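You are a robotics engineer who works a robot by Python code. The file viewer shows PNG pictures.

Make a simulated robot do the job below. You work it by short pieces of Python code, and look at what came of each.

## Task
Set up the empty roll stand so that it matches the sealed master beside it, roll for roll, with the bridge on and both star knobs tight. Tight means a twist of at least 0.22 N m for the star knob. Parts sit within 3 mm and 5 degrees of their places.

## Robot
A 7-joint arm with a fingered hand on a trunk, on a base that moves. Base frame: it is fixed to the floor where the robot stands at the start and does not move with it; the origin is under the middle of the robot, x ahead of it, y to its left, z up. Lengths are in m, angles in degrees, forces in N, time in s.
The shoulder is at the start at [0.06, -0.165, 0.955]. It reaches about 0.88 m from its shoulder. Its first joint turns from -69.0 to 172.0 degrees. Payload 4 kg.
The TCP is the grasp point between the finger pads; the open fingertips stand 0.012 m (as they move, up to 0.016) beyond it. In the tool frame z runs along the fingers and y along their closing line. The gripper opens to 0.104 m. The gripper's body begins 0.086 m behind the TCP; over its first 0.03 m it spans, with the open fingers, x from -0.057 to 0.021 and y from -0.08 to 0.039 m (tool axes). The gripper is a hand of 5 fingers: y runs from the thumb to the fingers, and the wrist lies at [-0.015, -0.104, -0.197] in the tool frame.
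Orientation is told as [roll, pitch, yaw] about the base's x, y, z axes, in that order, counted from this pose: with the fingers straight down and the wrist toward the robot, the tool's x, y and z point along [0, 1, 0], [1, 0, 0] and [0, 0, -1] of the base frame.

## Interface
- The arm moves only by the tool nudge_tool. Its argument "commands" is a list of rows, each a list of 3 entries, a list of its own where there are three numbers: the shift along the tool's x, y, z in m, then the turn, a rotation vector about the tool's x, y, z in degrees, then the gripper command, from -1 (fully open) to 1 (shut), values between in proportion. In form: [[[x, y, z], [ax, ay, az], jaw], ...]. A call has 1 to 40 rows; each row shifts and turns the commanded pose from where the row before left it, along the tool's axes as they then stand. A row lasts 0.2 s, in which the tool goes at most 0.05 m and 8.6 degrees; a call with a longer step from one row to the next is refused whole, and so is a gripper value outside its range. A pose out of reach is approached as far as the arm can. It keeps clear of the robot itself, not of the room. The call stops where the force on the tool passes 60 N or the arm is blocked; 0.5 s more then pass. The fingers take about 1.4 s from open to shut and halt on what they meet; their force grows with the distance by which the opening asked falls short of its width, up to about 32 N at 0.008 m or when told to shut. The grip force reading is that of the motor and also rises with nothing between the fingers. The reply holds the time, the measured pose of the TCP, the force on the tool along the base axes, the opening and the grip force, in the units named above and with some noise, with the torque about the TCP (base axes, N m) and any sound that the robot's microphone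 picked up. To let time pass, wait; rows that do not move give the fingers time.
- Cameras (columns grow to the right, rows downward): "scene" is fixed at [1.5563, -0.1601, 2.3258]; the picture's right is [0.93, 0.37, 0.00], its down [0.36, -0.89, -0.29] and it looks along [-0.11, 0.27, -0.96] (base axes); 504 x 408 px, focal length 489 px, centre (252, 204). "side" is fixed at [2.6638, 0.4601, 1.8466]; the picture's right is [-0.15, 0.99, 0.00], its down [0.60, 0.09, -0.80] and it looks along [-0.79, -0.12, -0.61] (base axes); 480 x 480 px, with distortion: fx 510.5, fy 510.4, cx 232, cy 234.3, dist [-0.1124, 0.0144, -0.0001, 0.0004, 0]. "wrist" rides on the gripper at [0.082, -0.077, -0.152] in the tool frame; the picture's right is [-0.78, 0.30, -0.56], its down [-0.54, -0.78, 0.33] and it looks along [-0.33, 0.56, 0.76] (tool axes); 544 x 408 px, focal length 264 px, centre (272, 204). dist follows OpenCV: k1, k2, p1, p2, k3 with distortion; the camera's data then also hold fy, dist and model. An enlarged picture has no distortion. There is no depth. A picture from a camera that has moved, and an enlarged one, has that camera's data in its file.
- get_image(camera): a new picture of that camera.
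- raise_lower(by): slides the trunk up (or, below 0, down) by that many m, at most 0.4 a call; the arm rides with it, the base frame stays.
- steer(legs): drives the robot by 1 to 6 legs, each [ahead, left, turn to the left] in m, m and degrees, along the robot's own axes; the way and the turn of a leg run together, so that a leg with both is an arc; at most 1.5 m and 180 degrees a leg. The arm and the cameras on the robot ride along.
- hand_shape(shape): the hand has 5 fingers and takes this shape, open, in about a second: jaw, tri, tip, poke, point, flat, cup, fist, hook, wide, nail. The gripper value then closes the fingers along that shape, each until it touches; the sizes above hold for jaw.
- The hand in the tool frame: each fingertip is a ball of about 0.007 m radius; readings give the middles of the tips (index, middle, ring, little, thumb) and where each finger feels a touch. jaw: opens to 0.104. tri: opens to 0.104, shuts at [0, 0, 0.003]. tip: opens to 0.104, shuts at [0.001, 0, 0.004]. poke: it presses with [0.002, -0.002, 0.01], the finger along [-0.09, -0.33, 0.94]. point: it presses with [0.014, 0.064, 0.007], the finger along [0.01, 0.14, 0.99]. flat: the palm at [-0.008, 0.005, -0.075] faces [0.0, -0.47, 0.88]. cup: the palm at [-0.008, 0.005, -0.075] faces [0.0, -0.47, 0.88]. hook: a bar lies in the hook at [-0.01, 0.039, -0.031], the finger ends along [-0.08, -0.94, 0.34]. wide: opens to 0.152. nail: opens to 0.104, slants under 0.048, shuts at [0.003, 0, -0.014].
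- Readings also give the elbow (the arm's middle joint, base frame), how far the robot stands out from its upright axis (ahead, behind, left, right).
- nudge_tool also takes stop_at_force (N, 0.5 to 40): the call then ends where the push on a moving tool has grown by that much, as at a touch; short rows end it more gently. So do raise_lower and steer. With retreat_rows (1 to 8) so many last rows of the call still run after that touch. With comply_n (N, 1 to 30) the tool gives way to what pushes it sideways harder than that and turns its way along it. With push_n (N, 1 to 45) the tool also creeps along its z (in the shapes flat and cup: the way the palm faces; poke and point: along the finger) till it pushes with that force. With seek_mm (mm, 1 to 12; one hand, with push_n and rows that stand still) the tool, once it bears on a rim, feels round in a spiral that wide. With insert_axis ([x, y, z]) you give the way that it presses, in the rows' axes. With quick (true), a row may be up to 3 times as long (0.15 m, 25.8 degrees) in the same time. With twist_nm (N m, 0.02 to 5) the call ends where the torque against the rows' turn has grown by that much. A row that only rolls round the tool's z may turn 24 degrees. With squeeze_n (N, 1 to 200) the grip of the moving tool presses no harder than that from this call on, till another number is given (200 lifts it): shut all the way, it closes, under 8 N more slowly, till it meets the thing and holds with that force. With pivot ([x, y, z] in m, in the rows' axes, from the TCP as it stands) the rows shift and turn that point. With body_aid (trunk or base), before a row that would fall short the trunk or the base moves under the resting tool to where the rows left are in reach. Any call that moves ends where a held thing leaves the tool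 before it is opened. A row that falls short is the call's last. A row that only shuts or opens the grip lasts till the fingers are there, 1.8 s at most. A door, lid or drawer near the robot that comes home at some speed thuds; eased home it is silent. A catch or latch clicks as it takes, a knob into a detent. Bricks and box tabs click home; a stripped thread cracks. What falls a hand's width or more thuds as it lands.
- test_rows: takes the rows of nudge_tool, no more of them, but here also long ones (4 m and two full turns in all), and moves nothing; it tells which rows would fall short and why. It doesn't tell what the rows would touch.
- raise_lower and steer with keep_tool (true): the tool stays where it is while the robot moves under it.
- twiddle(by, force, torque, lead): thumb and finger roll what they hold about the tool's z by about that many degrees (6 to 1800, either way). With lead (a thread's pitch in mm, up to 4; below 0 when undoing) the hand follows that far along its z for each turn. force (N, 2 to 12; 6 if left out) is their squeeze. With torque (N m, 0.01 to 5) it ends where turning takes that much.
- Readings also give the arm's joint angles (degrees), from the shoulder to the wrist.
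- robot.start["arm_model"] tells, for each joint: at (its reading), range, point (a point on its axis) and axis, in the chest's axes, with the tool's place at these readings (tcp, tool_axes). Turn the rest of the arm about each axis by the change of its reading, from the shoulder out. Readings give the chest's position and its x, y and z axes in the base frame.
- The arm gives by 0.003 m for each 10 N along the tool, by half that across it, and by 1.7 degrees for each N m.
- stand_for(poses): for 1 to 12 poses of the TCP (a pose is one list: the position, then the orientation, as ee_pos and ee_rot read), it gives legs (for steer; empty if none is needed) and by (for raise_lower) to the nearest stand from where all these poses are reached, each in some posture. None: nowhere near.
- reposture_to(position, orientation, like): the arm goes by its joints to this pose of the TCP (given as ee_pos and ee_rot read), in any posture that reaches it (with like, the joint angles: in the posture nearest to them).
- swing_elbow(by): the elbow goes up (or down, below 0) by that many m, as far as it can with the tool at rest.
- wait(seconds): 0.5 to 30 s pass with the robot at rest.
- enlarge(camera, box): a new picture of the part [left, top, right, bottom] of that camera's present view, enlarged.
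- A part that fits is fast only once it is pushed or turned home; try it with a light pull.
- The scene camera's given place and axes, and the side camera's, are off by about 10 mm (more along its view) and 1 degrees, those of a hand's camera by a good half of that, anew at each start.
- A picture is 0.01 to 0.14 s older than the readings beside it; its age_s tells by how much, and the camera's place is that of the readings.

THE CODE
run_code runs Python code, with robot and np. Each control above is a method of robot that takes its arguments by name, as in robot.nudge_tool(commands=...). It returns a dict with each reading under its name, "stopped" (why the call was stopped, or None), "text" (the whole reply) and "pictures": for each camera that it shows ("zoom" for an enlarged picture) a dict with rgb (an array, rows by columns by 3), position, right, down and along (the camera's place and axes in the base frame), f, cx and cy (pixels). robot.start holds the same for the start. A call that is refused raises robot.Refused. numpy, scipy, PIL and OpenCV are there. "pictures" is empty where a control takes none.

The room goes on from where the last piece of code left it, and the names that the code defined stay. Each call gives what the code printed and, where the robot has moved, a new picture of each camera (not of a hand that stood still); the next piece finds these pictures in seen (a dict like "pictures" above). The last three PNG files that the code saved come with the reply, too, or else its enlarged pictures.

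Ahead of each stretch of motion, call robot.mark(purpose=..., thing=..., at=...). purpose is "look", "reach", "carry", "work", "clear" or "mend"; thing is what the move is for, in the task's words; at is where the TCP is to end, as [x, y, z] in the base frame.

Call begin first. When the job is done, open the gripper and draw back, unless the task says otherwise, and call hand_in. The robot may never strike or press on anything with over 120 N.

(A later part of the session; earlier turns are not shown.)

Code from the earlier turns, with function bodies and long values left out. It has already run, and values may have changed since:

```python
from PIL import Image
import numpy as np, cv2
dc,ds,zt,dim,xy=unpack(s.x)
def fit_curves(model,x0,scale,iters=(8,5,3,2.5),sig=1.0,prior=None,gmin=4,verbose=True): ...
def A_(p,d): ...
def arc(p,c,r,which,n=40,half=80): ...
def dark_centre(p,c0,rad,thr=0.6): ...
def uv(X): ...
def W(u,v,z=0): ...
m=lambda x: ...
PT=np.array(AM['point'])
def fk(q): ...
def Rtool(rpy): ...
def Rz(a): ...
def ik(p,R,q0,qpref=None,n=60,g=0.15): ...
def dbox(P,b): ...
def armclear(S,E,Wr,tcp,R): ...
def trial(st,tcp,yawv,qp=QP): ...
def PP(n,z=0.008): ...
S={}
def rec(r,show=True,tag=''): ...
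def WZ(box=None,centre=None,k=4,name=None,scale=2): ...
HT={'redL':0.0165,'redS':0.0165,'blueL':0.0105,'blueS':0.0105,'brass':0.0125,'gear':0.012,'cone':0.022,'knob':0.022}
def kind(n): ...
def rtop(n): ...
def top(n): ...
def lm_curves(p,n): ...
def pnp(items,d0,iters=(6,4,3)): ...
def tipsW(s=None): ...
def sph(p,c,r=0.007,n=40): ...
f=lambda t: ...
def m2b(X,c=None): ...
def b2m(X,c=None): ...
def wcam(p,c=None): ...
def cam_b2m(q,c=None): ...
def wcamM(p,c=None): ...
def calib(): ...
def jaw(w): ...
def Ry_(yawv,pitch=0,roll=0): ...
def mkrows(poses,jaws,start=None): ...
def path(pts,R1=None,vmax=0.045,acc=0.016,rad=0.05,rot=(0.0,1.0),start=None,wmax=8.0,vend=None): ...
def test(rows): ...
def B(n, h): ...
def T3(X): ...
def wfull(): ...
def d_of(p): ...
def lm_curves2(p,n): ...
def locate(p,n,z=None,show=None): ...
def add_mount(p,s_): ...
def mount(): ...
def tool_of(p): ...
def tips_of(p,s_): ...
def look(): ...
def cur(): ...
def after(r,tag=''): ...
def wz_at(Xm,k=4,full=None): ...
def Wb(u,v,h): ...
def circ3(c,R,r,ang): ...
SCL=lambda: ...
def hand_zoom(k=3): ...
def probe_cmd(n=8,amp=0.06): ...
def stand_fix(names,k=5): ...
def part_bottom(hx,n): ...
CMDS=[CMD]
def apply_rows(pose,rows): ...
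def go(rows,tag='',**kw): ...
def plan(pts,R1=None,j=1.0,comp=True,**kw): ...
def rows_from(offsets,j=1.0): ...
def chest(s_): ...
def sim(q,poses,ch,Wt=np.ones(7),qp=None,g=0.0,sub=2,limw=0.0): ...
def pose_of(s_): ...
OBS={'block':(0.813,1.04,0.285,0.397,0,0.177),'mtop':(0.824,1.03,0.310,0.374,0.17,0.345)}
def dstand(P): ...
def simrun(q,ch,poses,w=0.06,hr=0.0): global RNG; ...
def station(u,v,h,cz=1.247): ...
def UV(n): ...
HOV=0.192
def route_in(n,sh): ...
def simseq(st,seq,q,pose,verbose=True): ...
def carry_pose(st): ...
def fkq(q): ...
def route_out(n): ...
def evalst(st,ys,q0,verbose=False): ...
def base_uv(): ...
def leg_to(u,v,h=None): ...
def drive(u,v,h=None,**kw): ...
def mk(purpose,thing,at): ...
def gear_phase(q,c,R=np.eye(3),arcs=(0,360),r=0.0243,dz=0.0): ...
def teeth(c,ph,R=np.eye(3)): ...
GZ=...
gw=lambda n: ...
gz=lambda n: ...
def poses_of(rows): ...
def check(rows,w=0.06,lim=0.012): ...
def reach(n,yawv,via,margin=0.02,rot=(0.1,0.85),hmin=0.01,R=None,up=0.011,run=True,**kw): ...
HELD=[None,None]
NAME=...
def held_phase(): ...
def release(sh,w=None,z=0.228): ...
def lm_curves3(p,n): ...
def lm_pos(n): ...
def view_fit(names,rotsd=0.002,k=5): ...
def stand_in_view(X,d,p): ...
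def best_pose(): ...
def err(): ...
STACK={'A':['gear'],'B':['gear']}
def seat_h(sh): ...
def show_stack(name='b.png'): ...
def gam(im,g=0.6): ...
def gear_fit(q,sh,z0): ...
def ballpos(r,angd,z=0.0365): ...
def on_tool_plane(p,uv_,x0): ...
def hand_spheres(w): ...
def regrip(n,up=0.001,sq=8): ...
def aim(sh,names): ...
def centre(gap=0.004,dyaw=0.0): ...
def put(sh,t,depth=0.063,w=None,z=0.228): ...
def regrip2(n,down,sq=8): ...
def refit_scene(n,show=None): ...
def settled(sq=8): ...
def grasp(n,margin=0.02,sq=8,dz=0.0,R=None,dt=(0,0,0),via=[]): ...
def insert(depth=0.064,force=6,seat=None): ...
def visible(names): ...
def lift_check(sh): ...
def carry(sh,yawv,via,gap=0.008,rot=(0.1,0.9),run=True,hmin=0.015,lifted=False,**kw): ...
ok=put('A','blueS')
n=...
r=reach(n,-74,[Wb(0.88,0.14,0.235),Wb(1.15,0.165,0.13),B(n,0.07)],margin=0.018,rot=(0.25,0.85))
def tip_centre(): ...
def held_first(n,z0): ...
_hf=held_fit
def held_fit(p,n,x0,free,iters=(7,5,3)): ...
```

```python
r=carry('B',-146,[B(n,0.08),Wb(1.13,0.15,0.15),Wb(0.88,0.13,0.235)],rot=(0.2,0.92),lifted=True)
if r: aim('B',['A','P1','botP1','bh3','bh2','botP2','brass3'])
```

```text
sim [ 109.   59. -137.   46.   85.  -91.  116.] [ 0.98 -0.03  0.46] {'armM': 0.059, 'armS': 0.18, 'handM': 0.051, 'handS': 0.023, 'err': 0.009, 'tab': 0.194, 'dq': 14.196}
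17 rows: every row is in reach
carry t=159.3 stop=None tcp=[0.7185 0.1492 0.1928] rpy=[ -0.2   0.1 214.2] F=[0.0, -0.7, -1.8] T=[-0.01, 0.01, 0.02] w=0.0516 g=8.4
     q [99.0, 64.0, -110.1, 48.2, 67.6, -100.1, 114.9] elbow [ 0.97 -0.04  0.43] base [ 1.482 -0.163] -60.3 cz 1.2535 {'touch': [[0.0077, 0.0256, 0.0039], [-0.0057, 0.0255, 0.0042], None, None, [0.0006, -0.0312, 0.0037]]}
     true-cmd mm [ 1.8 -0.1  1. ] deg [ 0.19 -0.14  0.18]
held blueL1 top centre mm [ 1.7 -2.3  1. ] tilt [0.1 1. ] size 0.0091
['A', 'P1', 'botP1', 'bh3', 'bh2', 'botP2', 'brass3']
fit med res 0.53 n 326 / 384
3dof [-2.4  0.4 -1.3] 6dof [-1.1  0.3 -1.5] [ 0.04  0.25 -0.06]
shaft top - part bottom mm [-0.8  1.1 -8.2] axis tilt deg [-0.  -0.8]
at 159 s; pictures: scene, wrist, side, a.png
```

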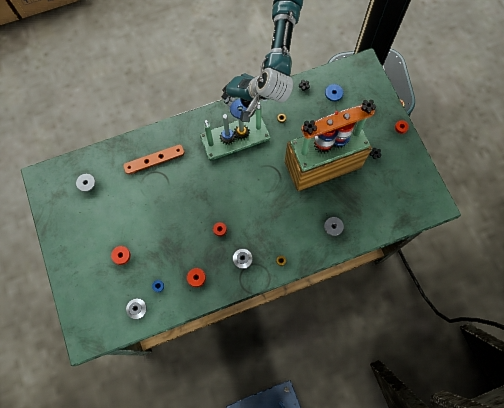

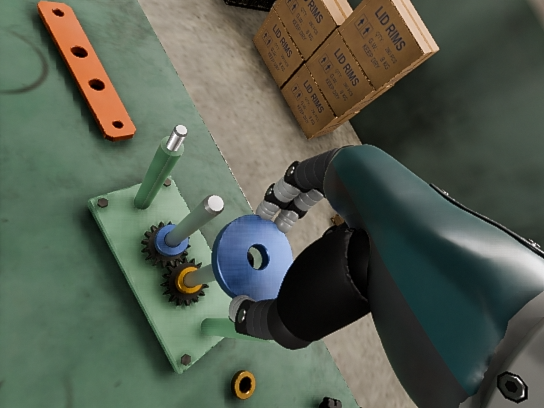

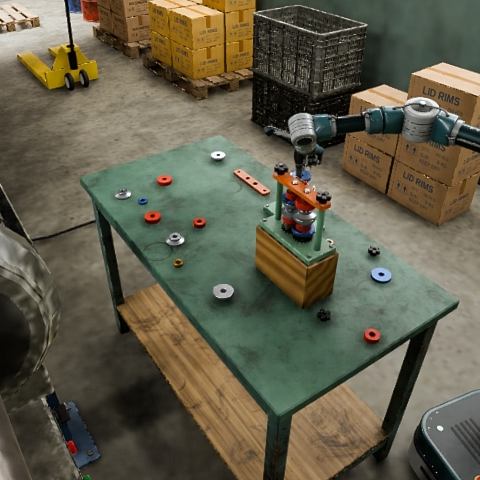

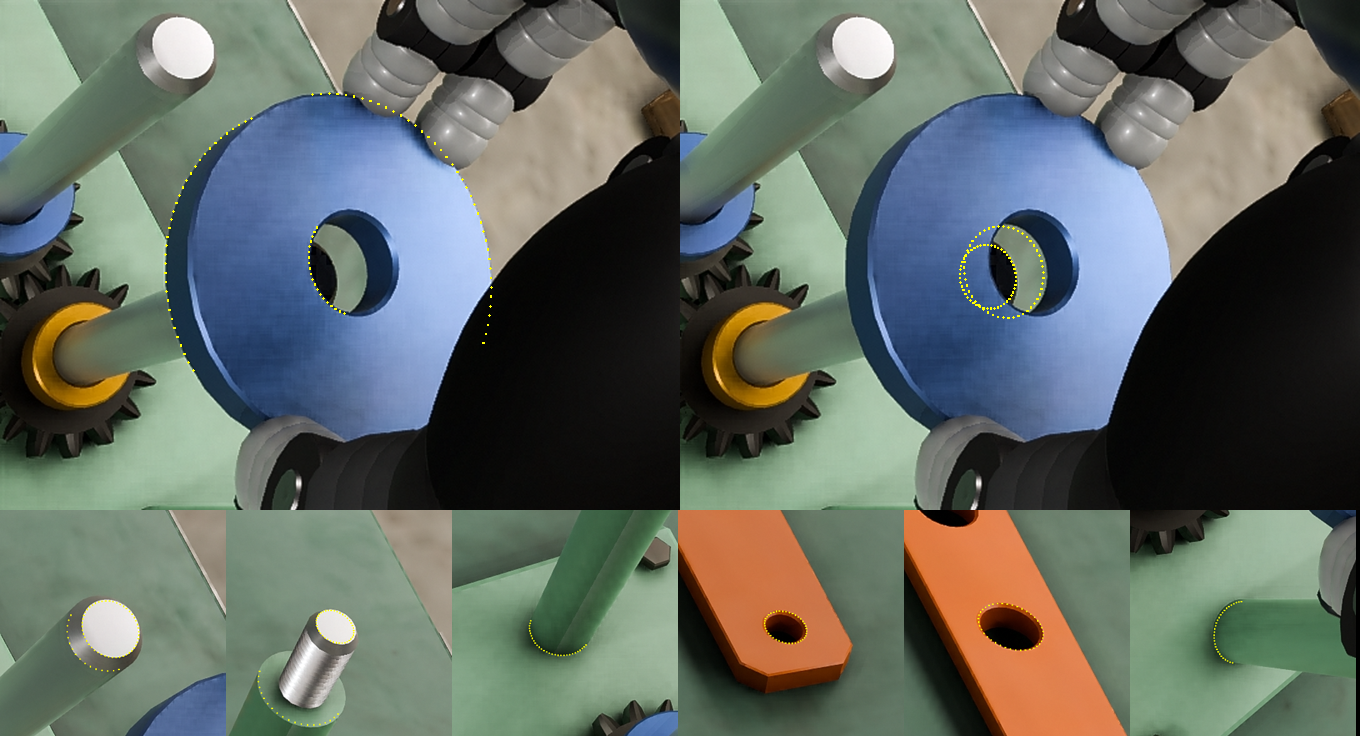

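```python
def grasp(n,margin=0.02,sq=8,dz=0.0,R=None,dt=(0,0,0),via=[]):
    t,Rt=cur(); tb=best_pose()[0]; gp=locate(wz_at(top(n),4),n); gm=B(n,0)
    g=0.3*(gp+(tb-t))+0.7*gm; g[2]=gm[2]; tgt=g+[0,0,gz(n)+dz]+Rt@np.array(dt)
    tgt[2]+=err()[0][2]*0.7-0.0006
    rows=plan(via+[tgt],R,j=jaw(gw(n)+margin),vmax=0.008 if not via else 0.02,acc=0.006)+[[[0,0,0],[0,0,0],1.0]]*4
    r=go(rows,'grasp',squeeze_n=sq)
    for k in range(2):
        if settled(sq): break
        up=0.0008 if (S['grasp_force']<3 and S['wrist_force'][2]>1.5) else 0
        r=go((rows_from([[0,0,up]]) if up else [])+[[[0,0,0],[0,0,0],1.0]]*3,'close',squeeze_n=sq)
    print('     tips',r['fingertips'])
    tb,Rt=best_pose(); z0=tb[2]-(gm[2]+HT[kind(n)]*SCL()); print('     tcp over table',round(tb[2]-gm[2],4),'settled',settled(sq))
    held_first(n,z0); return r
ok=put('B','blueL')
```

```text
insert t=163.0 stop=stopped in row 16: the force on the tool changed by as much as was asked; the commanded pose now lies on the row's line, as far along as the tool got tcp=[0.7174 0.1463 0.1326] rpy=[ -0.3   0.2 214.1] F=[-2.3, 1.8, 1.1] T=[0.0, -0.12, -0.04] w=0.0437 g=7.6
     q [90.5, 63.3, -108.2, 46.5, 69.6, -94.2, 117.6] elbow [ 0.97 -0.04  0.41] base [ 1.482 -0.163] -60.4 cz 1.2536 {'touch': [[0.0078, 0.024, 0.0047], [-0.0065, 0.0229, 0.0052], None, None, [-0.0023, -0.0307, 0.0099]], 'stopped in row 16': "the force on the tool changed by as much as was asked; the commanded pose now lies on the row's line, as far along as the tool got"}
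cmd-true mm [ 0.2 -0.4 -1.1] deg [-0.19  0.48  0.06] rms 0.86 6
     true-cmd mm [-0.3  0.4  0.4] deg [ 0.14 -0.5  -0.06]
at 163 s; pictures: scene, wrist, side, b.png
```

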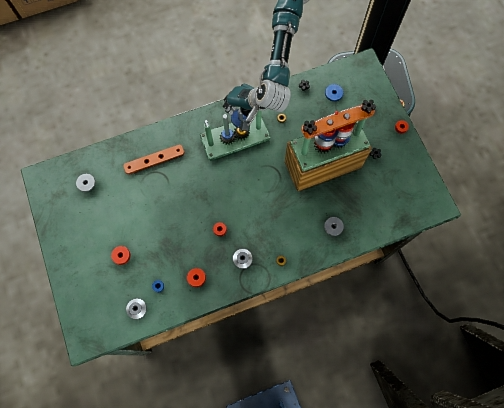

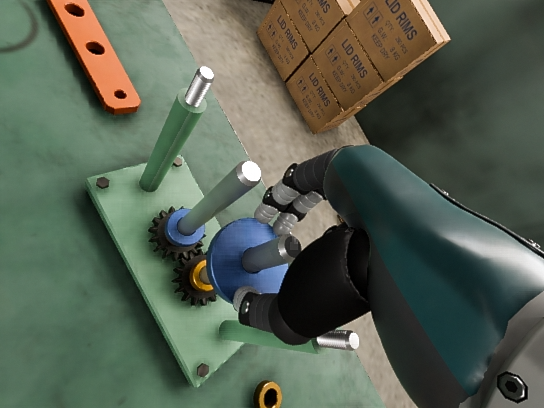

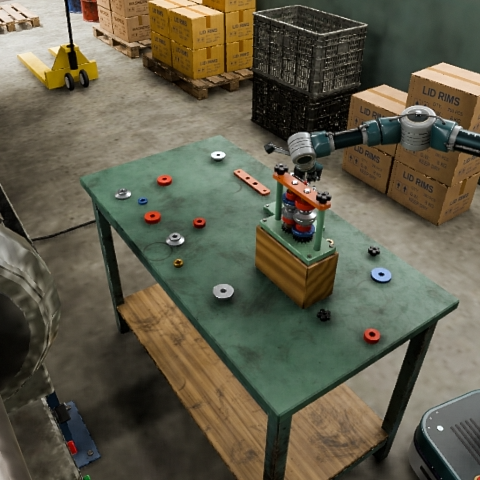

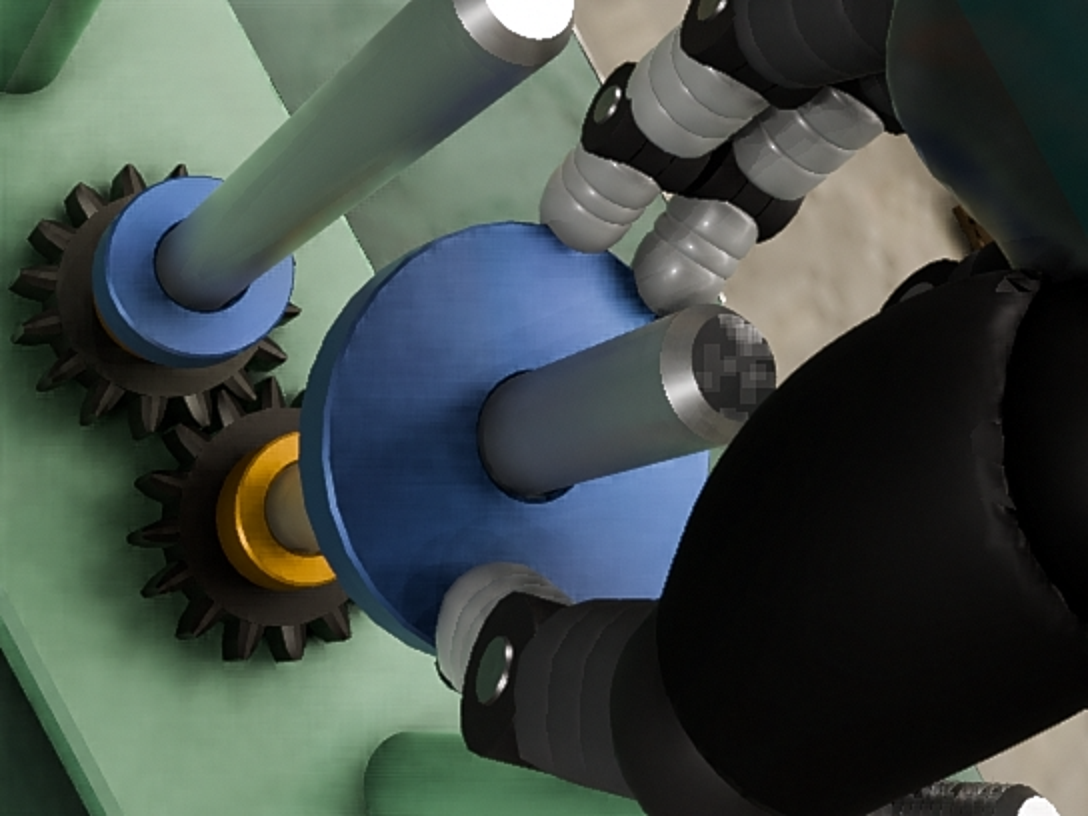

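```python
r=release('B'); print(r['text'].split('chest axes')[1]); STACK['B'].append('blueL'); show_stack()
```

```text
release t=166.0 stop=None tcp=[0.7182 0.1472 0.2314] rpy=[ -0.2   0.  214.1] F=[0.1, 0.4, 0.0] T=[0.0, -0.03, 0.01] w=0.0696 g=0.0
     q [101.2, 64.4, -105.2, 48.2, 63.0, -105.0, 111.9] elbow [ 0.97 -0.05  0.44] base [ 1.482 -0.163] -60.3 cz 1.2543 
     true-cmd mm [0.4 0.2 1. ] deg [ 0.15 -0.37 -0.01]
: [[0.4948, -0.869, -0.0023], [0.869, 0.4947, 0.0045], [-0.0027, -0.0042, 1.0]]
at 166 s; pictures: scene, wrist, side, b.png
```

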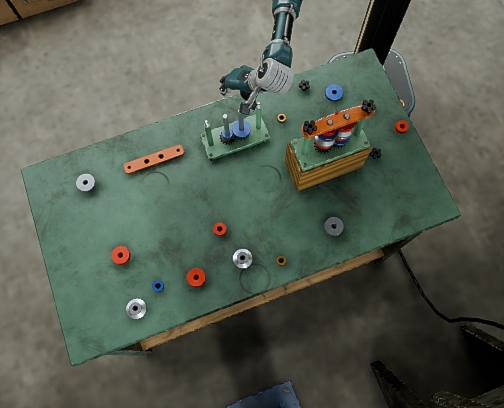

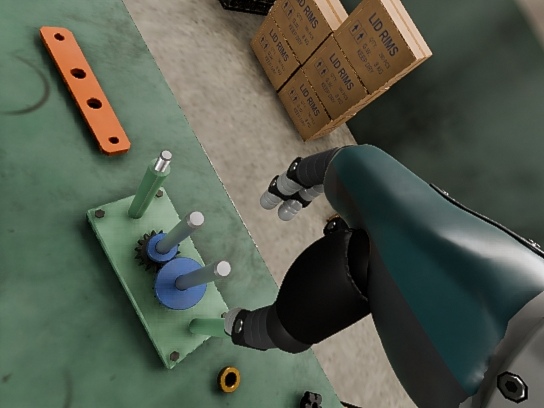

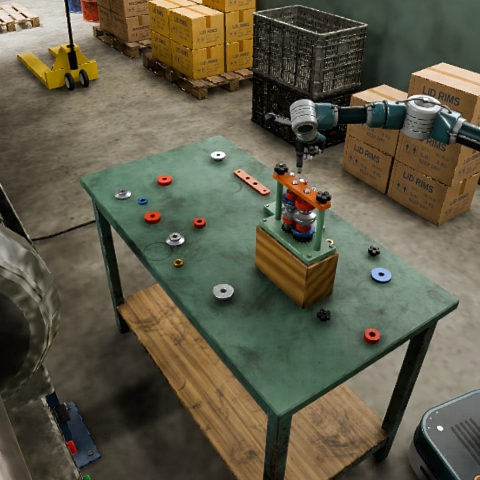

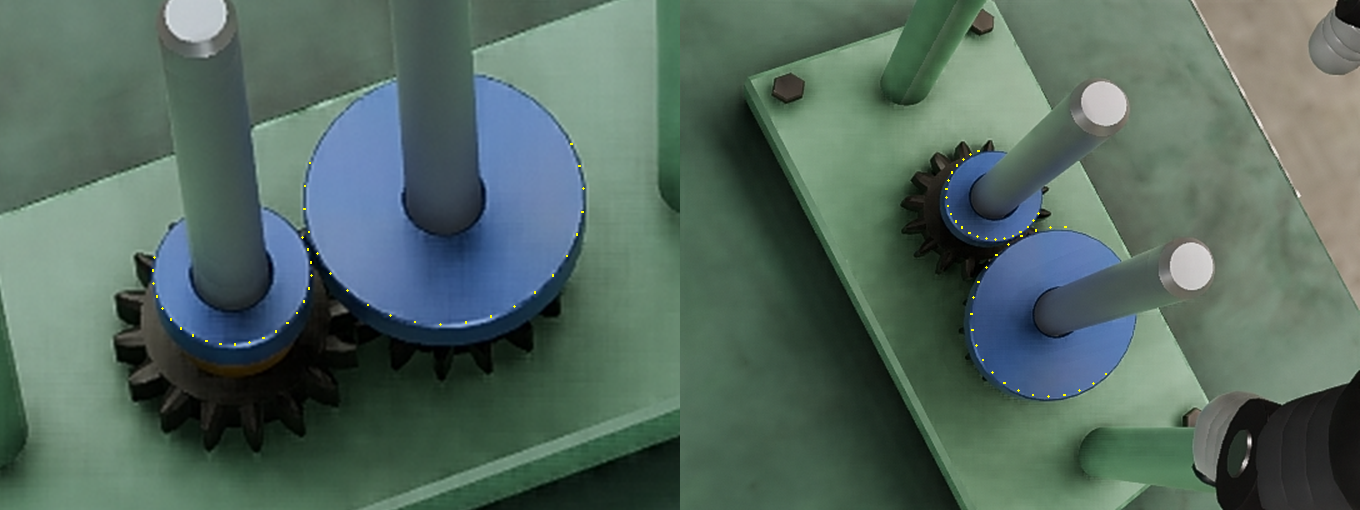

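```python
n='redS2'; GZ.update(redS=0.0132,redL=0.0132)
r=reach(n,-62,[Wb(0.88,0.14,0.235),Wb(1.16,0.19,0.19),B(n,0.10)],margin=0.018,rot=(0.2,0.85))
if r:
    grasp(n,margin=0.018,R=Ry_(-62))
    Image.open('a.png').save('c.png')
    if settled():
        r=carry('B',-146,[B(n,0.10),Wb(1.15,0.18,0.19),Wb(0.88,0.13,0.235)],rot=(0.2,0.92))
        if r: aim('B',['A','P1','botP1','bh3','bh2','botP2','brass3'])
```

```text
sim [  98.   27. -135.  107.   56.  -76.  142.] [1.09 0.13 0.44] {'armM': 0.079, 'armS': 0.212, 'handM': 0.033, 'handS': 0.045, 'err': 0.01, 'tab': 0.182, 'dq': 16.662}
20 rows: every row is in reach
reach t=171.0 stop=None tcp=[1.2203 0.3157 0.0252] rpy=[ -0.    0.4 -62.1] F=[-0.1, -0.8, 0.5] T=[0.02, -0.01, -0.03] w=0.0575 g=0.0
     q [94.1, 32.8, -124.7, 108.8, 53.1, -83.3, 136.6] elbow [1.07 0.11 0.4 ] base [ 1.482 -0.163] -60.3 cz 1.2366 
     true-cmd mm [-0.1  0.4  0.3] deg [ 0.33 -0.05 -0.1 ]
locate redS2 diff mm [2.5 0.2]
grasp t=174.0 stop=None tcp=[1.2207 0.3148 0.014 ] rpy=[  0.3   0.  -62.1] F=[-0.1, 0.6, 0.1] T=[0.02, -0.04, 0.0] w=0.0326 g=5.9
     q [92.5, 32.3, -125.0, 107.9, 51.6, -82.9, 137.6] elbow [1.08 0.12 0.39] base [ 1.482 -0.163] -60.3 cz 1.2366 {'mean force': [-0.06, 0.3, 0.37], 'touch': [[0.0066, 0.0167, 0.0039], [-0.0059, 0.0173, 0.0039], None, None, [0.0, -0.0208, 0.0031]]}
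     true-cmd mm [0.4 0.6 1.6] deg [ 0.26 -0.26 -0.22]
close t=174.7 stop=None tcp=[1.2206 0.3149 0.014 ] rpy=[  0.3   0.  -62.1] F=[0.3, 0.3, 0.1] T=[0.02, 0.0, 0.0] w=0.0326 g=5.7
     q [92.5, 32.3, -125.0, 107.9, 51.6, -82.9, 137.6] elbow [1.08 0.12 0.39] base [ 1.482 -0.163] -60.3 cz 1.2366 {'mean force': [-0.23, 0.35, 0.53], 'touch': [[0.0071, 0.0168, 0.0037], [-0.0063, 0.0172, 0.0039], None, None, [0.0, -0.0204, 0.0033]]}
     true-cmd mm [0.4 0.5 1.6] deg [ 0.26 -0.26 -0.22]
close t=175.4 stop=None tcp=[1.2206 0.315  0.014 ] rpy=[  0.3   0.  -62.1] F=[-0.3, 1.0, -0.3] T=[0.0, -0.01, 0.02] w=0.0326 g=6.0
     q [92.5, 32.3, -125.0, 107.9, 51.6, -82.9, 137.6] elbow [1.08 0.12 0.39] base [ 1.482 -0.163] -60.3 cz 1.2366 {'mean force': [-0.54, 0.23, 0.65], 'touch': [[0.0069, 0.0172, 0.0035], [-0.0066, 0.0164, 0.0037], None, None, [-0.0004, -0.0214, 0.0035]]}
     true-cmd mm [0.4 0.5 1.6] deg [ 0.26 -0.26 -0.22]
     tips [[0.0089, 0.0212, 0.0034], [-0.0089, 0.0219, 0.0044], [-0.0244, -0.0044, -0.0651], [-0.0371, -0.0061, -0.0698], [-0.0002, -0.0266, 0.0021]]
     tcp over table 0.0141 settled False
held redS2 top centre mm [-0.1 -1.3 -1.9] tilt [0. 0.] size 0.0
held redS2 top centre mm [-0.4 -1.6 -1.9] tilt [0. 0.] size 0.0163
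     tip centre [-0.1 -1.2]
at 175 s; pictures: scene, wrist, side, a.png, c.png
```

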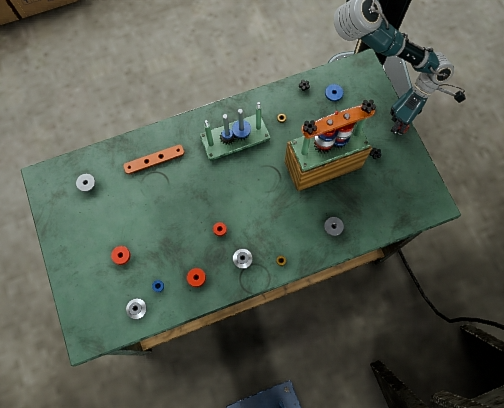

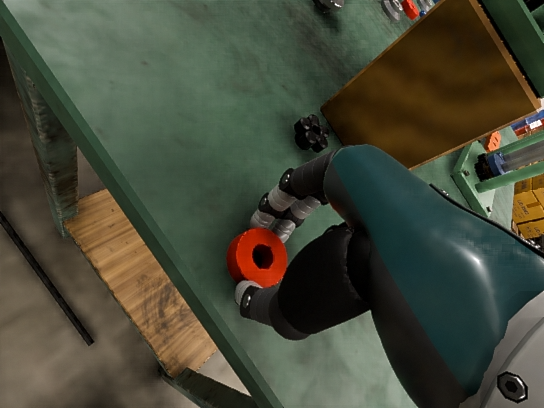

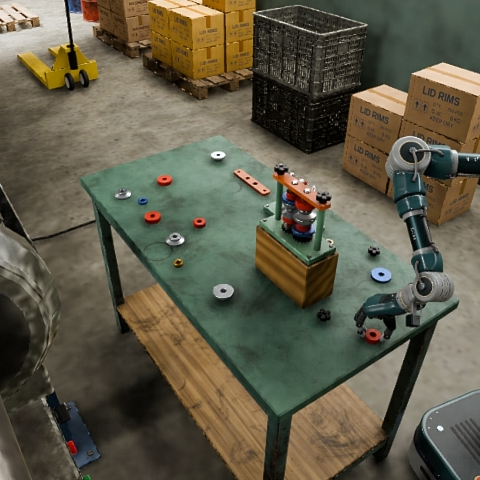

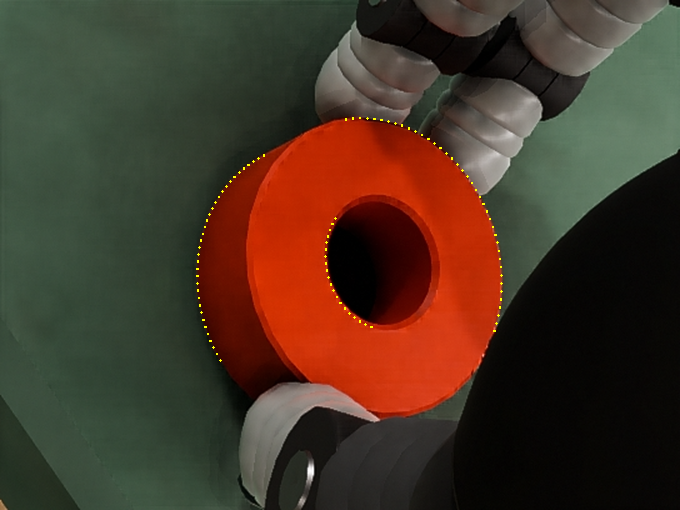

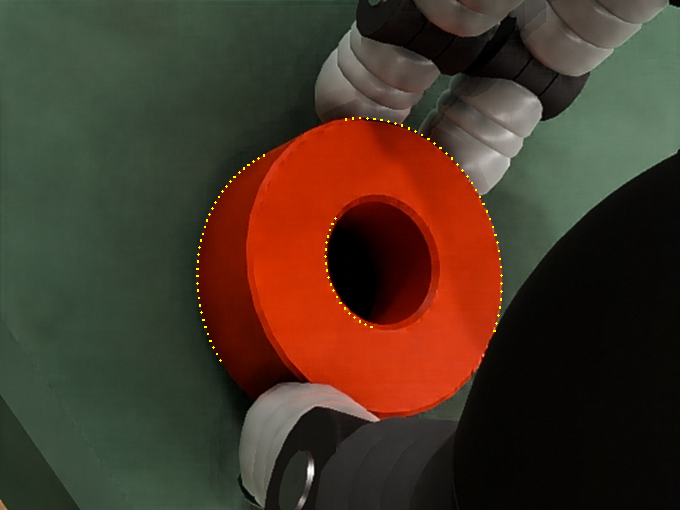

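```python
def settled(sq=8):
    tc=S.get('touch'); return S['grasp_force']>0.68*sq and tc is not None and all(tc[i] is not None for i in(0,1,4))
if lift_check('B'):
    r=carry('B',-146,[B(n,0.10),Wb(1.15,0.18,0.19),Wb(0.88,0.13,0.235)],rot=(0.2,0.92),lifted=True)
    if r: aim('B',['A','P1','botP1','bh3','bh2','botP2','brass3'])
```

```text
lift t=176.6 stop=None tcp=[1.2209 0.3142 0.0281] rpy=[  0.3  -0.  -62. ] F=[-0.9, -0.1, -1.5] T=[0.01, 0.02, -0.02] w=0.0326 g=7.6
     q [94.0, 33.1, -124.1, 109.5, 52.8, -84.2, 136.9] elbow [1.07 0.11 0.4 ] base [ 1.482 -0.163] -60.3 cz 1.2366 {'touch': [[0.0065, 0.0164, 0.0036], [-0.0055, 0.0168, 0.004], None, None, [0.0001, -0.0216, 0.0029]]}
     true-cmd mm [0.  1.8 1.1] deg [ 0.22 -0.32 -0.13]
held redS2 top centre mm [ 0.3 -1.2 -1.9] tilt [ 1.5 -1.5] size 0.0162
[[0.0086, 0.0222, 0.0036], [-0.0089, 0.0219, 0.0044], [-0.0244, -0.0044, -0.0651], [-0.0371, -0.0061, -0.0698], [0.0009, -0.0253, 0.0033]]
sim [ 113.   59. -138.   45.   85.  -93.  114.] [ 0.98 -0.03  0.45] {'armM': 0.06, 'armS': 0.182, 'handM': 0.05, 'handS': 0.018, 'err': 0.012, 'tab': 0.196, 'dq': 14.452}
19 rows: every row is in reach
carry t=181.7 stop=None tcp=[0.7159 0.1486 0.1934] rpy=[ -0.2   0.1 214.3] F=[0.3, 0.4, -1.8] T=[0.0, -0.01, 0.01] w=0.0314 g=8.4
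     q [110.0, 61.5, -129.2, 47.4, 78.1, -96.8, 114.9] elbow [ 0.98 -0.04  0.44] base [ 1.482 -0.163] -60.3 cz 1.2374 {'touch': [[0.0076, 0.017, 0.0045], [-0.0063, 0.0178, 0.004], None, None, [-0.0003, -0.0192, 0.0028]]}
     true-cmd mm [ 0.1 -0.6 -0.4] deg [ 0.21 -0.14  0.18]
held redS2 top centre mm [ 0.1 -1.1 -1.9] tilt [ 1.1 -1.6] size 0.0167
['A', 'P1', 'botP1', 'bh3', 'bh2', 'botP2', 'brass3']
fit med res 0.51 n 327 / 384
3dof [-1.3  0.3  0.3] 6dof [-0.7  0.2  0. ] [ 0.02  0.16 -0.15]
shaft top - part bottom mm [ 1.   0.  -7.3] axis tilt deg [1.6 1.4]
at 182 s; pictures: scene, wrist, side, b.png, a.png
```

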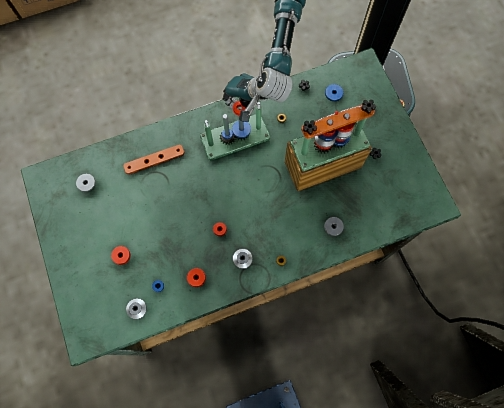

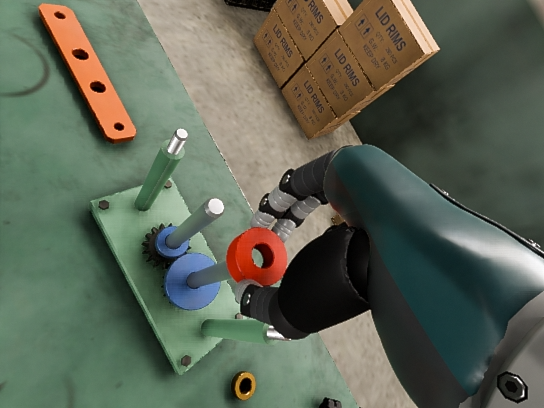

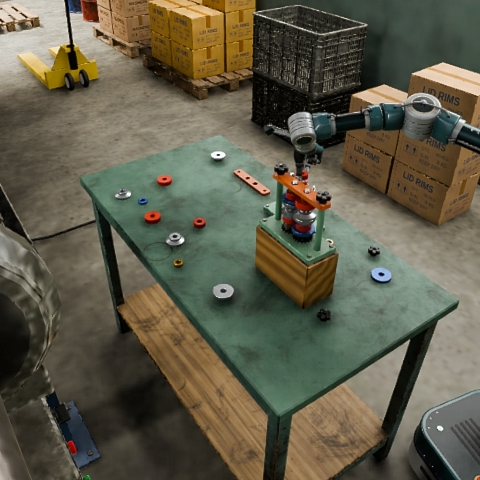

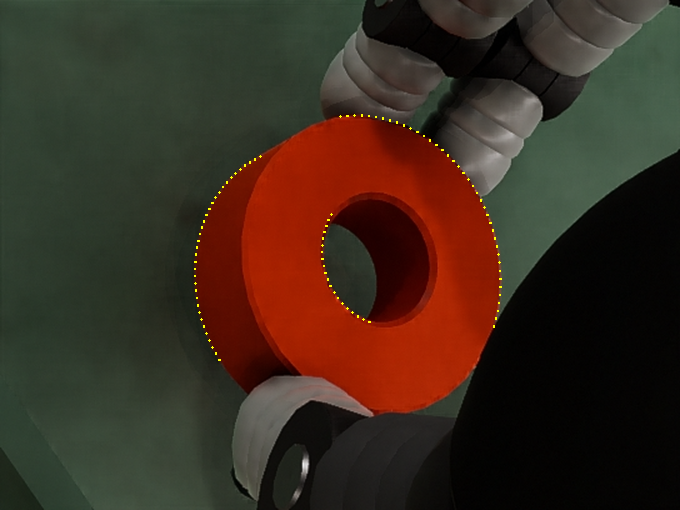

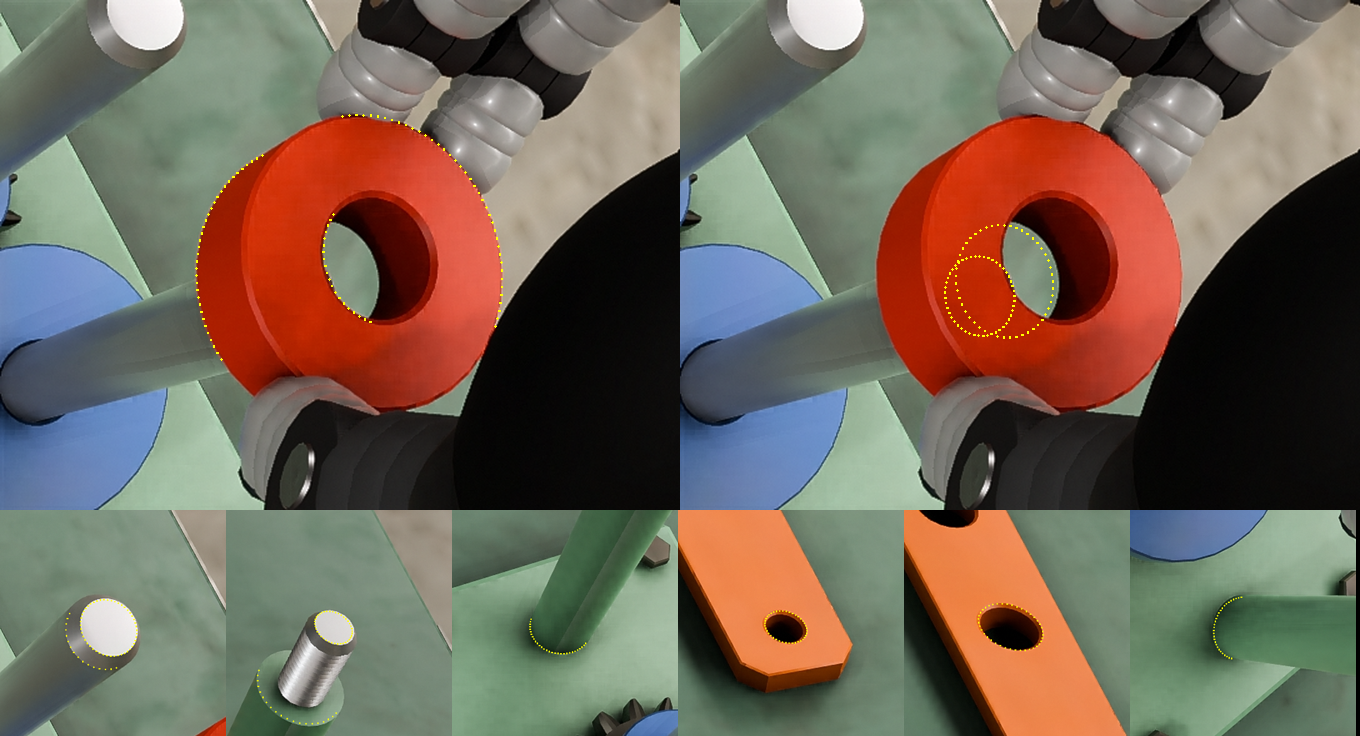

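```python
ok=put('B','redS',z=0.235)
```

```text
insert t=185.9 stop=None tcp=[0.7175 0.1485 0.1085] rpy=[ -0.3   0.2 214.2] F=[0.6, 2.0, -1.1] T=[0.01, 0.01, 0.0] w=0.0325 g=7.8
     q [96.7, 60.5, -124.3, 44.7, 79.7, -89.4, 118.3] elbow [ 0.98 -0.02  0.4 ] base [ 1.482 -0.163] -60.3 cz 1.2351 {'touch': [[0.0075, 0.017, 0.0039], [-0.0056, 0.0177, 0.0039], None, None, [-0.0001, -0.0204, 0.0029]]}
     true-cmd mm [ 0.3  0.3 -0.8] deg [ 0.25 -0.21  0.16]
release t=188.7 stop=None tcp=[0.7197 0.1487 0.2382] rpy=[ -0.2   0.1 214.2] F=[-0.4, -0.5, 0.6] T=[0.01, 0.01, 0.01] w=0.051 g=0.0
     q [112.9, 61.8, -123.4, 47.2, 72.6, -103.0, 111.9] elbow [ 0.98 -0.04  0.45] base [ 1.482 -0.163] -60.3 cz 1.2355 
     true-cmd mm [ 2.   0.7 -0.6] deg [ 0.23 -0.15  0.16]
at 189 s; pictures: scene, wrist, side, c.png, b.png
```

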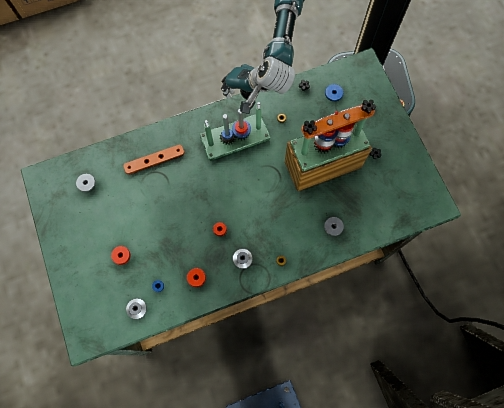

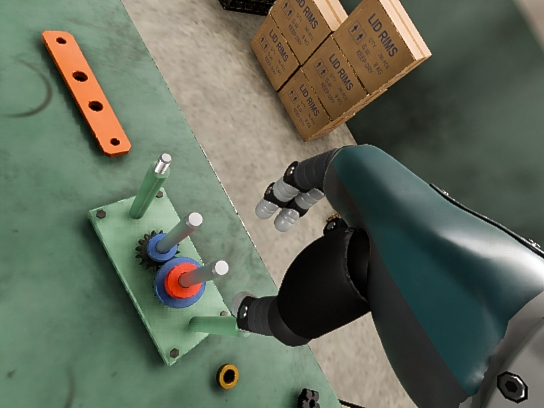

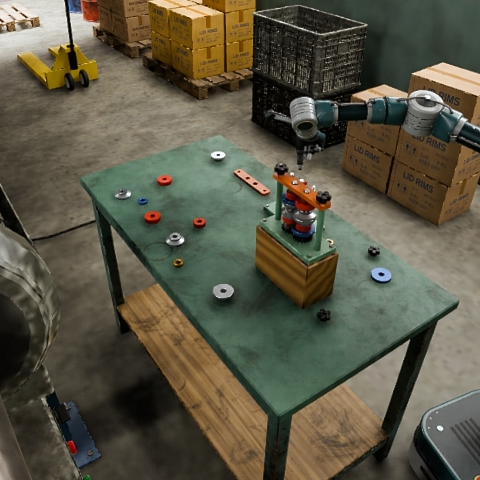

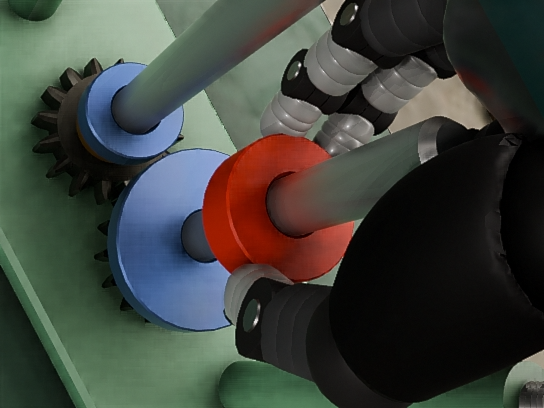

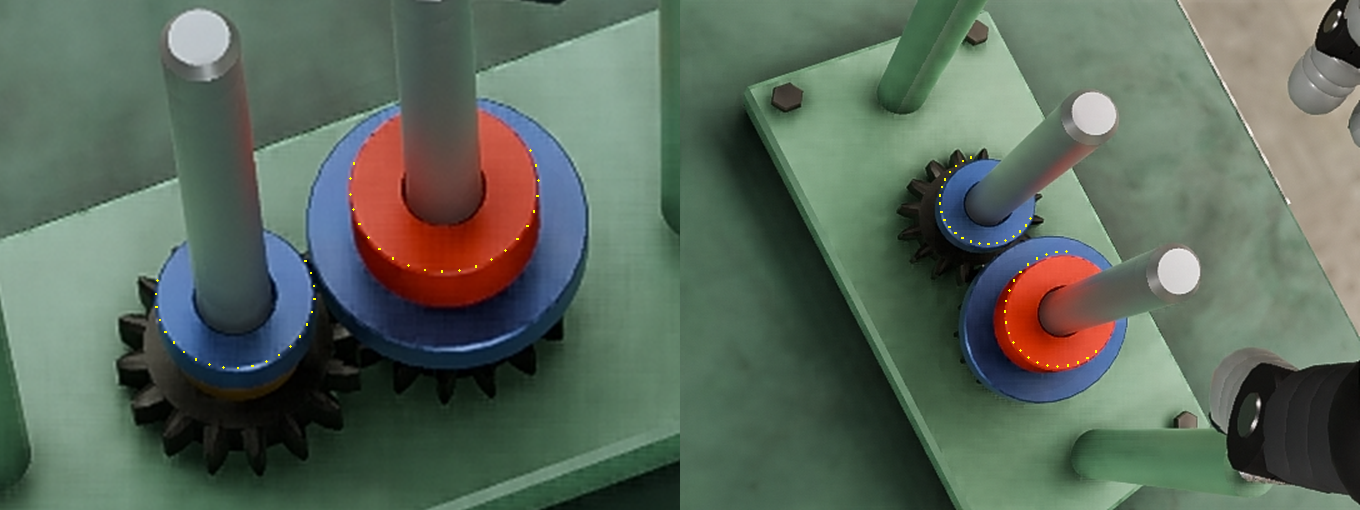

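```python
def route_left(n):   # from over the stand to over the part
    u,v=UV(n)
    if n in('blueL2','knob1','brass3'): return [Wb(0.85,0.13,0.235),B(n,0.15 if n!='brass3' else 0.19)]
    if n in('coneA','bridge'): return [Wb(0.52,0.2,0.23),B(n,0.13)]
    if v>0.3: return [Wb(0.669+0.4*(u-0.669),0.149+0.4*(v-0.149),0.225),B(n,0.12)]
SEQ1=[('redL1',-10,'A'),('coneB',-10,'A'),('coneA',-20,'B'),('coneC',20,'B'),('blueL2',70,'A'),('blueS1',0,'B'),('redS1',20,'A'),('redL2',10,'B'),('brass1',25,'A'),('brass3',45,'B'),('bridge',0,'A')]
def evalL(st,ys,verbose=False,seq=SEQ1):
    ch=station(*st); pose=carry_pose(st); q=np.array(S['joint angles'],float); W_={}
    def run(nm,pts,R,**k):
        nonlocal q,pose
        ps=path(pts,R,start=pose,rad=0.1,**k); q,res,el=simrun(q,ch,ps,0.055); pose=ps[-1]
        if verbose and nm!='down': print('  ',nm,len(ps),q.round(0),el,res)
        for kk,v in res.items(): W_[kk]=(max if kk in('err','dq') else min)(W_.get(kk,v),v)
    for i,(n,yp,sh) in enumerate(seq):
        run(n+' out',([B(psh,0.225)]+route_left(n) if i else [B(n,0.14)])+[B(n,0.012)],Ry_(yp),rot=(0.15,0.85) if i else (0,0.85))
        run(n+' in',route_left(n)[::-1]+[B(sh,0.22),B(sh,HOV)],Ry_(ys),rot=(0.1,0.9)); run('down',[B(sh,0.11 if i<4 else 0.14)],Ry_(ys)); psh=sh
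    return W_
for st in ((0.44,-0.27,0,1.2355),(0.47,-0.27,-8,1.2355),(0.47,-0.27,-15,1.2355),(0.44,-0.27,-8,1.2355)):
    print(st,T3(station(*st)[0]+station(*st)[1]@PT[1])[0].round(3),T3(carry_pose(st)[0])[0],evalL(st,35))
evalL((0.45,-0.27,-5,1.2355),35,True)
```

```text
(0.44, -0.27, 0, 1.2355) [ 0.373 -0.108  0.391] [0.3342 0.5406 0.2422] {'armM': 0.152, 'armS': 0.026, 'handM': 0.085, 'handS': 0.003, 'err': 0.115, 'tab': 0.132, 'dq': 76.032}
(0.47, -0.27, -8, 1.2355) [ 0.381 -0.119  0.391] [0.2524 0.518  0.2422] {'armM': 0.154, 'armS': 0.03, 'handM': 0.085, 'handS': 0.003, 'err': 0.111, 'tab': 0.137, 'dq': 67.529}
(0.47, -0.27, -15, 1.2355) [ 0.363 -0.131  0.391] [0.158  0.4856 0.2422] {'armM': 0.13, 'armS': 0.028, 'handM': 0.085, 'handS': 0.003, 'err': 0.083, 'tab': 0.101, 'dq': 30.222}
(0.44, -0.27, -8, 1.2355) [ 0.351 -0.119  0.391] [0.2224 0.518  0.2422] {'armM': 0.145, 'armS': 0.029, 'handM': 0.085, 'handS': 0.003, 'err': 0.087, 'tab': 0.108, 'dq': 50.837}
   redL1 out 14 [ 120.  113. -139.  100.   40.  -50.   65.] [0.07 0.03 0.32] {'armM': 0.431, 'armS': 0.336, 'handM': 0.423, 'handS': 0.299, 'err': 0.0, 'tab': 0.17, 'dq': 12.384}
   redL1 in 17 [ 114.   53. -116.  135.   58.  -76.   96.] [0.32 0.22 0.48] {'armM': 0.292, 'armS': 0.184, 'handM': 0.151, 'handS': 0.023, 'err': 0.003, 'tab': 0.181, 'dq': 8.919}
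   coneB out 21 [  93.   75. -137.   53.   91.  -25.   45.] [0.2  0.18 0.38] {'armM': 0.288, 'armS': 0.117, 'handM': 0.139, 'handS': 0.012, 'err': 0.0, 'tab': 0.17, 'dq': 9.867}
   coneB in 19 [ 117.   52. -119.  135.   58.  -74.   97.] [0.32 0.21 0.49] {'armM': 0.292, 'armS': 0.184, 'handM': 0.151, 'handS': 0.023, 'err': 0.0, 'tab': 0.181, 'dq': 9.832}
   coneA out 18 [  71.  132. -133.  138.   -1.  -50.  116.] [ 0.03 -0.09  0.45] {'armM': 0.288, 'armS': 0.117, 'handM': 0.139, 'handS': 0.012, 'err': 0.075, 'tab': 0.161, 'dq': 68.147}
   coneA in 18 [ 115.   43. -117.  128.   60.  -73.   99.] [0.37 0.21 0.49] {'armM': 0.261, 'armS': 0.186, 'handM': 0.118, 'handS': 0.025, 'err': 0.091, 'tab': 0.177, 'dq': 74.178}
   coneC out 17 [  88.   50. -124.   57.   79.  -29.   48.] [0.34 0.23 0.37] {'armM': 0.233, 'armS': 0.12, 'handM': 0.103, 'handS': 0.012, 'err': 0.0, 'tab': 0.17, 'dq': 9.123}
   coneC in 15 [ 116.   43. -118.  128.   60.  -73.   99.] [0.37 0.21 0.5 ] {'armM': 0.235, 'armS': 0.186, 'handM': 0.117, 'handS': 0.025, 'err': 0.0, 'tab': 0.181, 'dq': 9.465}
   blueL2 out 16 [  79.  -11. -110.   34.   79.  -37.   31.] [0.65 0.07 0.32] {'armM': 0.154, 'armS': 0.059, 'handM': 0.103, 'handS': 0.012, 'err': 0.0, 'tab': 0.17, 'dq': 11.23}
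   blueL2 in 15 [ 119.   51. -122.  135.   58.  -73.   98.] [0.32 0.21 0.49] {'armM': 0.156, 'armS': 0.065, 'handM': 0.107, 'handS': 0.023, 'err': 0.0, 'tab': 0.181, 'dq': 11.304}
   blueS1 out 18 [ 101.   78. -140.   71.   68.  -27.   60.] [0.18 0.17 0.39] {'armM': 0.288, 'armS': 0.145, 'handM': 0.14, 'handS': 0.013, 'err': 0.0, 'tab': 0.17, 'dq': 9.26}
   blueS1 in 18 [ 116.   43. -118.  128.   60.  -73.   99.] [0.37 0.21 0.5 ] {'armM': 0.261, 'armS': 0.186, 'handM': 0.118, 'handS': 0.025, 'err': 0.0, 'tab': 0.181, 'dq': 8.572}
   redS1 out 15 [  97.   65. -131.   91.   46.  -37.   81.] [0.25 0.21 0.4 ] {'armM': 0.257, 'armS': 0.147, 'handM': 0.105, 'handS': 0.019, 'err': 0.0, 'tab': 0.17, 'dq': 6.862}
   redS1 in 13 [ 119.   51. -121.  135.   58.  -73.   98.] [0.32 0.21 0.49] {'armM': 0.268, 'armS': 0.173, 'handM': 0.151, 'handS': 0.023, 'err': 0.0, 'tab': 0.181, 'dq': 6.843}
   redL2 out 17 [  95.   65. -135.   65.   75.  -26.   54.] [0.25 0.21 0.39] {'armM': 0.287, 'armS': 0.145, 'handM': 0.14, 'handS': 0.013, 'err': 0.0, 'tab': 0.17, 'dq': 8.986}
   redL2 in 17 [ 118.   42. -120.  128.   61.  -71.  100.] [0.37 0.21 0.51] {'armM': 0.261, 'armS': 0.186, 'handM': 0.118, 'handS': 0.025, 'err': 0.0, 'tab': 0.181, 'dq': 8.291}
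   brass1 out 17 [  75.   23. -104.    8.  106.  -35.    4.] [0.49 0.19 0.3 ] {'armM': 0.168, 'armS': 0.106, 'handM': 0.085, 'handS': 0.019, 'err': 0.012, 'tab': 0.171, 'dq': 25.55}
   brass1 in 16 [ 119.   51. -121.  135.   58.  -73.   98.] [0.32 0.21 0.49] {'armM': 0.168, 'armS': 0.11, 'handM': 0.088, 'handS': 0.023, 'err': 0.01, 'tab': 0.181, 'dq': 20.331}
   brass3 out 14 [  91.   18. -123.   94.   44.  -55.  100.] [0.53 0.19 0.39] {'armM': 0.17, 'armS': 0.03, 'handM': 0.085, 'handS': 0.003, 'err': 0.0, 'tab': 0.17, 'dq': 7.625}
   brass3 in 12 [ 117.   42. -119.  128.   61.  -72.  100.] [0.37 0.21 0.5 ] {'armM': 0.173, 'armS': 0.035, 'handM': 0.085, 'handS': 0.003, 'err': 0.0, 'tab': 0.18, 'dq': 7.35}
   bridge out 15 [  83.   80. -140.  138.    9.  -81.  130.] [0.17 0.16 0.37] {'armM': 0.257, 'armS': 0.147, 'handM': 0.105, 'handS': 0.019, 'err': 0.104, 'tab': 0.136, 'dq': 19.199}
   bridge in 13 [ 130.   45. -135.  135.   60.  -64.  104.] [0.34 0.19 0.55] {'armM': 0.292, 'armS': 0.156, 'handM': 0.151, 'handS': 0.023, 'err': 0.114, 'tab': 0.143, 'dq': 24.239}
at 189 s; pictures: none, as the robot has not moved
```

```python
def route_left(n):
    u,v=UV(n)
    if n in('blueL2','knob1','brass3'): return [Wb(0.85,0.13,0.235),B(n,0.15 if n!='brass3' else 0.19)]
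    if n in('coneA','bridge'): return [Wb(0.52,0.29,0.225),Wb(0.24,0.29,0.13),B(n,0.06)]
    if v>0.3: return [Wb(0.669+0.4*(u-0.669),0.149+0.4*(v-0.149),0.225),B(n,0.12)]
SEQ1[2]=('coneA',-35,'B')
st=(0.465,-0.27,-12,1.2355); evalL(st,35,True,SEQ1[:4]); print(evalL(st,35,False,SEQ1[:-1]))
# arm clearance during the drive
def drive_check(legs):
    x,y,th=S['robot x, y, heading']; c,Rc=chest(S); _,_,pts,_=fkq(S['joint angles']); t,R=cur(); s=np.linspace(0,1,8)[:,None]
    HS=hand_spheres(S['gripper_width']); Pw=np.vstack([(np.vstack([pts[1]+(pts[3]-pts[1])*s,pts[3]+(pts[5]-pts[3])*s]))@Rc.T+c,t+HS[:,:3]@R.T]); rad=np.r_[np.full(16,0.058),HS[:,3]]
    loc=(Pw-[x,y,0])@Rz(th); out=[]; p=np.array([x,y,0.])
    for lg in legs:
        for k in range(20):
            p=p+Rz(th+lg[2]/40)@[lg[0]/20,lg[1]/20,0]; th+=lg[2]/20; P=T3(loc@Rz(th).T+p); b=T3(p)[0,:2]
            dt=min(np.hypot(max(0,0.03-b[0],b[0]-1.235),max(0,0.033-b[1])),np.hypot(b[0]-1.245,b[1]-0.02),np.hypot(b[0]-0.02,b[1]-0.02))
            out.append([min((dbox(P,bb)-rad).min() for bb in OBS.values()),(dstand(P)-rad).min(),dt])
    print('min clearance master, stand; base centre to table',np.min(out,0).round(3),'end',b.round(3),round(th,1))
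def leg_from(pose,u,v,h):
    keep=S['robot x, y, heading']; S['robot x, y, heading']=pose
    try: return leg_to(u,v,h)
    finally: S['robot x, y, heading']=keep
l1=leg_to(1.36,-0.29); w1=m2b(W(1.36,-0.29,zt)); l2=leg_from([w1[0],w1[1],S['robot x, y, heading'][2]],0.465,-0.275,-12); print(l1,l2); drive_check([l1,l2])
```

```text
redL1 out 15 [ 111.   98. -140.   98.   42.  -44.   74.] [0.07 0.05 0.36] {'armM': 0.478, 'armS': 0.351, 'handM': 0.455, 'handS': 0.299, 'err': 0.0, 'tab': 0.17, 'dq': 11.641}
   redL1 in 17 [ 112.   46. -113.  133.   58.  -74.   94.] [0.31 0.2  0.48] {'armM': 0.292, 'armS': 0.184, 'handM': 0.151, 'handS': 0.023, 'err': 0.0, 'tab': 0.181, 'dq': 8.342}
   coneB out 21 [  85.   67. -126.   48.   92.  -27.   40.] [0.2  0.18 0.37] {'armM': 0.288, 'armS': 0.117, 'handM': 0.139, 'handS': 0.012, 'err': 0.0, 'tab': 0.17, 'dq': 10.27}
   coneB in 19 [ 114.   46. -115.  133.   58.  -73.   95.] [0.31 0.2  0.49] {'armM': 0.292, 'armS': 0.184, 'handM': 0.151, 'handS': 0.023, 'err': 0.0, 'tab': 0.181, 'dq': 10.158}
   coneA out 20 [ 103.  140. -139.  138.   13.  -70.   93.] [ 0.03 -0.19  0.32] {'armM': 0.288, 'armS': 0.117, 'handM': 0.139, 'handS': 0.012, 'err': 0.023, 'tab': 0.167, 'dq': 7.966}
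   coneA in 20 [ 113.   37. -115.  126.   60.  -71.   97.] [0.37 0.2  0.5 ] {'armM': 0.261, 'armS': 0.186, 'handM': 0.118, 'handS': 0.025, 'err': 0.023, 'tab': 0.174, 'dq': 7.595}
   coneC out 17 [  85.   42. -120.   52.   82.  -30.   43.] [0.34 0.22 0.36] {'armM': 0.233, 'armS': 0.12, 'handM': 0.103, 'handS': 0.012, 'err': 0.0, 'tab': 0.17, 'dq': 9.459}
   coneC in 15 [ 114.   36. -116.  126.   61.  -71.   98.] [0.37 0.2  0.5 ] {'armM': 0.235, 'armS': 0.186, 'handM': 0.117, 'handS': 0.025, 'err': 0.0, 'tab': 0.181, 'dq': 9.842}
{'armM': 0.144, 'armS': 0.03, 'handM': 0.085, 'handS': 0.003, 'err': 0.023, 'tab': 0.167, 'dq': 26.264}
[-0.09581221144837417, -0.14524776979556037, 0.0] [-0.16408977480424897, -0.8947065156384569, 48.3]
min clearance master, stand; base centre to table [0.078 0.054 0.298] end [ 0.465 -0.275] -12.0
at 189 s; pictures: none, as the robot has not moved
```

```python
n='redL1'; mk('reach',NAME[n],B(n,gz(n)))
r=robot.steer(legs=[l1,l2]); after(r,'drive'); CMDS[0]=probe_cmd()
print(T3(np.array(S['chest position'])+np.array(S['chest axes']).T@PT[1]))
```

```text
drive t=197.1 stop=None tcp=[0.1691 0.4922 0.2394] rpy=[ -0.1   0.1 -97.7] F=[-0.1, 0.0, 0.7] T=[0.01, -0.05, 0.0] w=0.051 g=0.0
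     q [113.0, 61.9, -123.5, 47.4, 72.6, -103.1, 112.0] elbow [0.2  0.17 0.45] base [ 0.45  -0.285] -12.4 cz 1.2363 {'cut short': 'leg 2'}
cmd-true mm [ 0.7 -0.1 -1. ] deg [-0.09  0.15 -0.04] rms 0.83 6
[[ 0.3464 -0.1344  0.3908]]
at 197 s; pictures: scene, wrist, side
```

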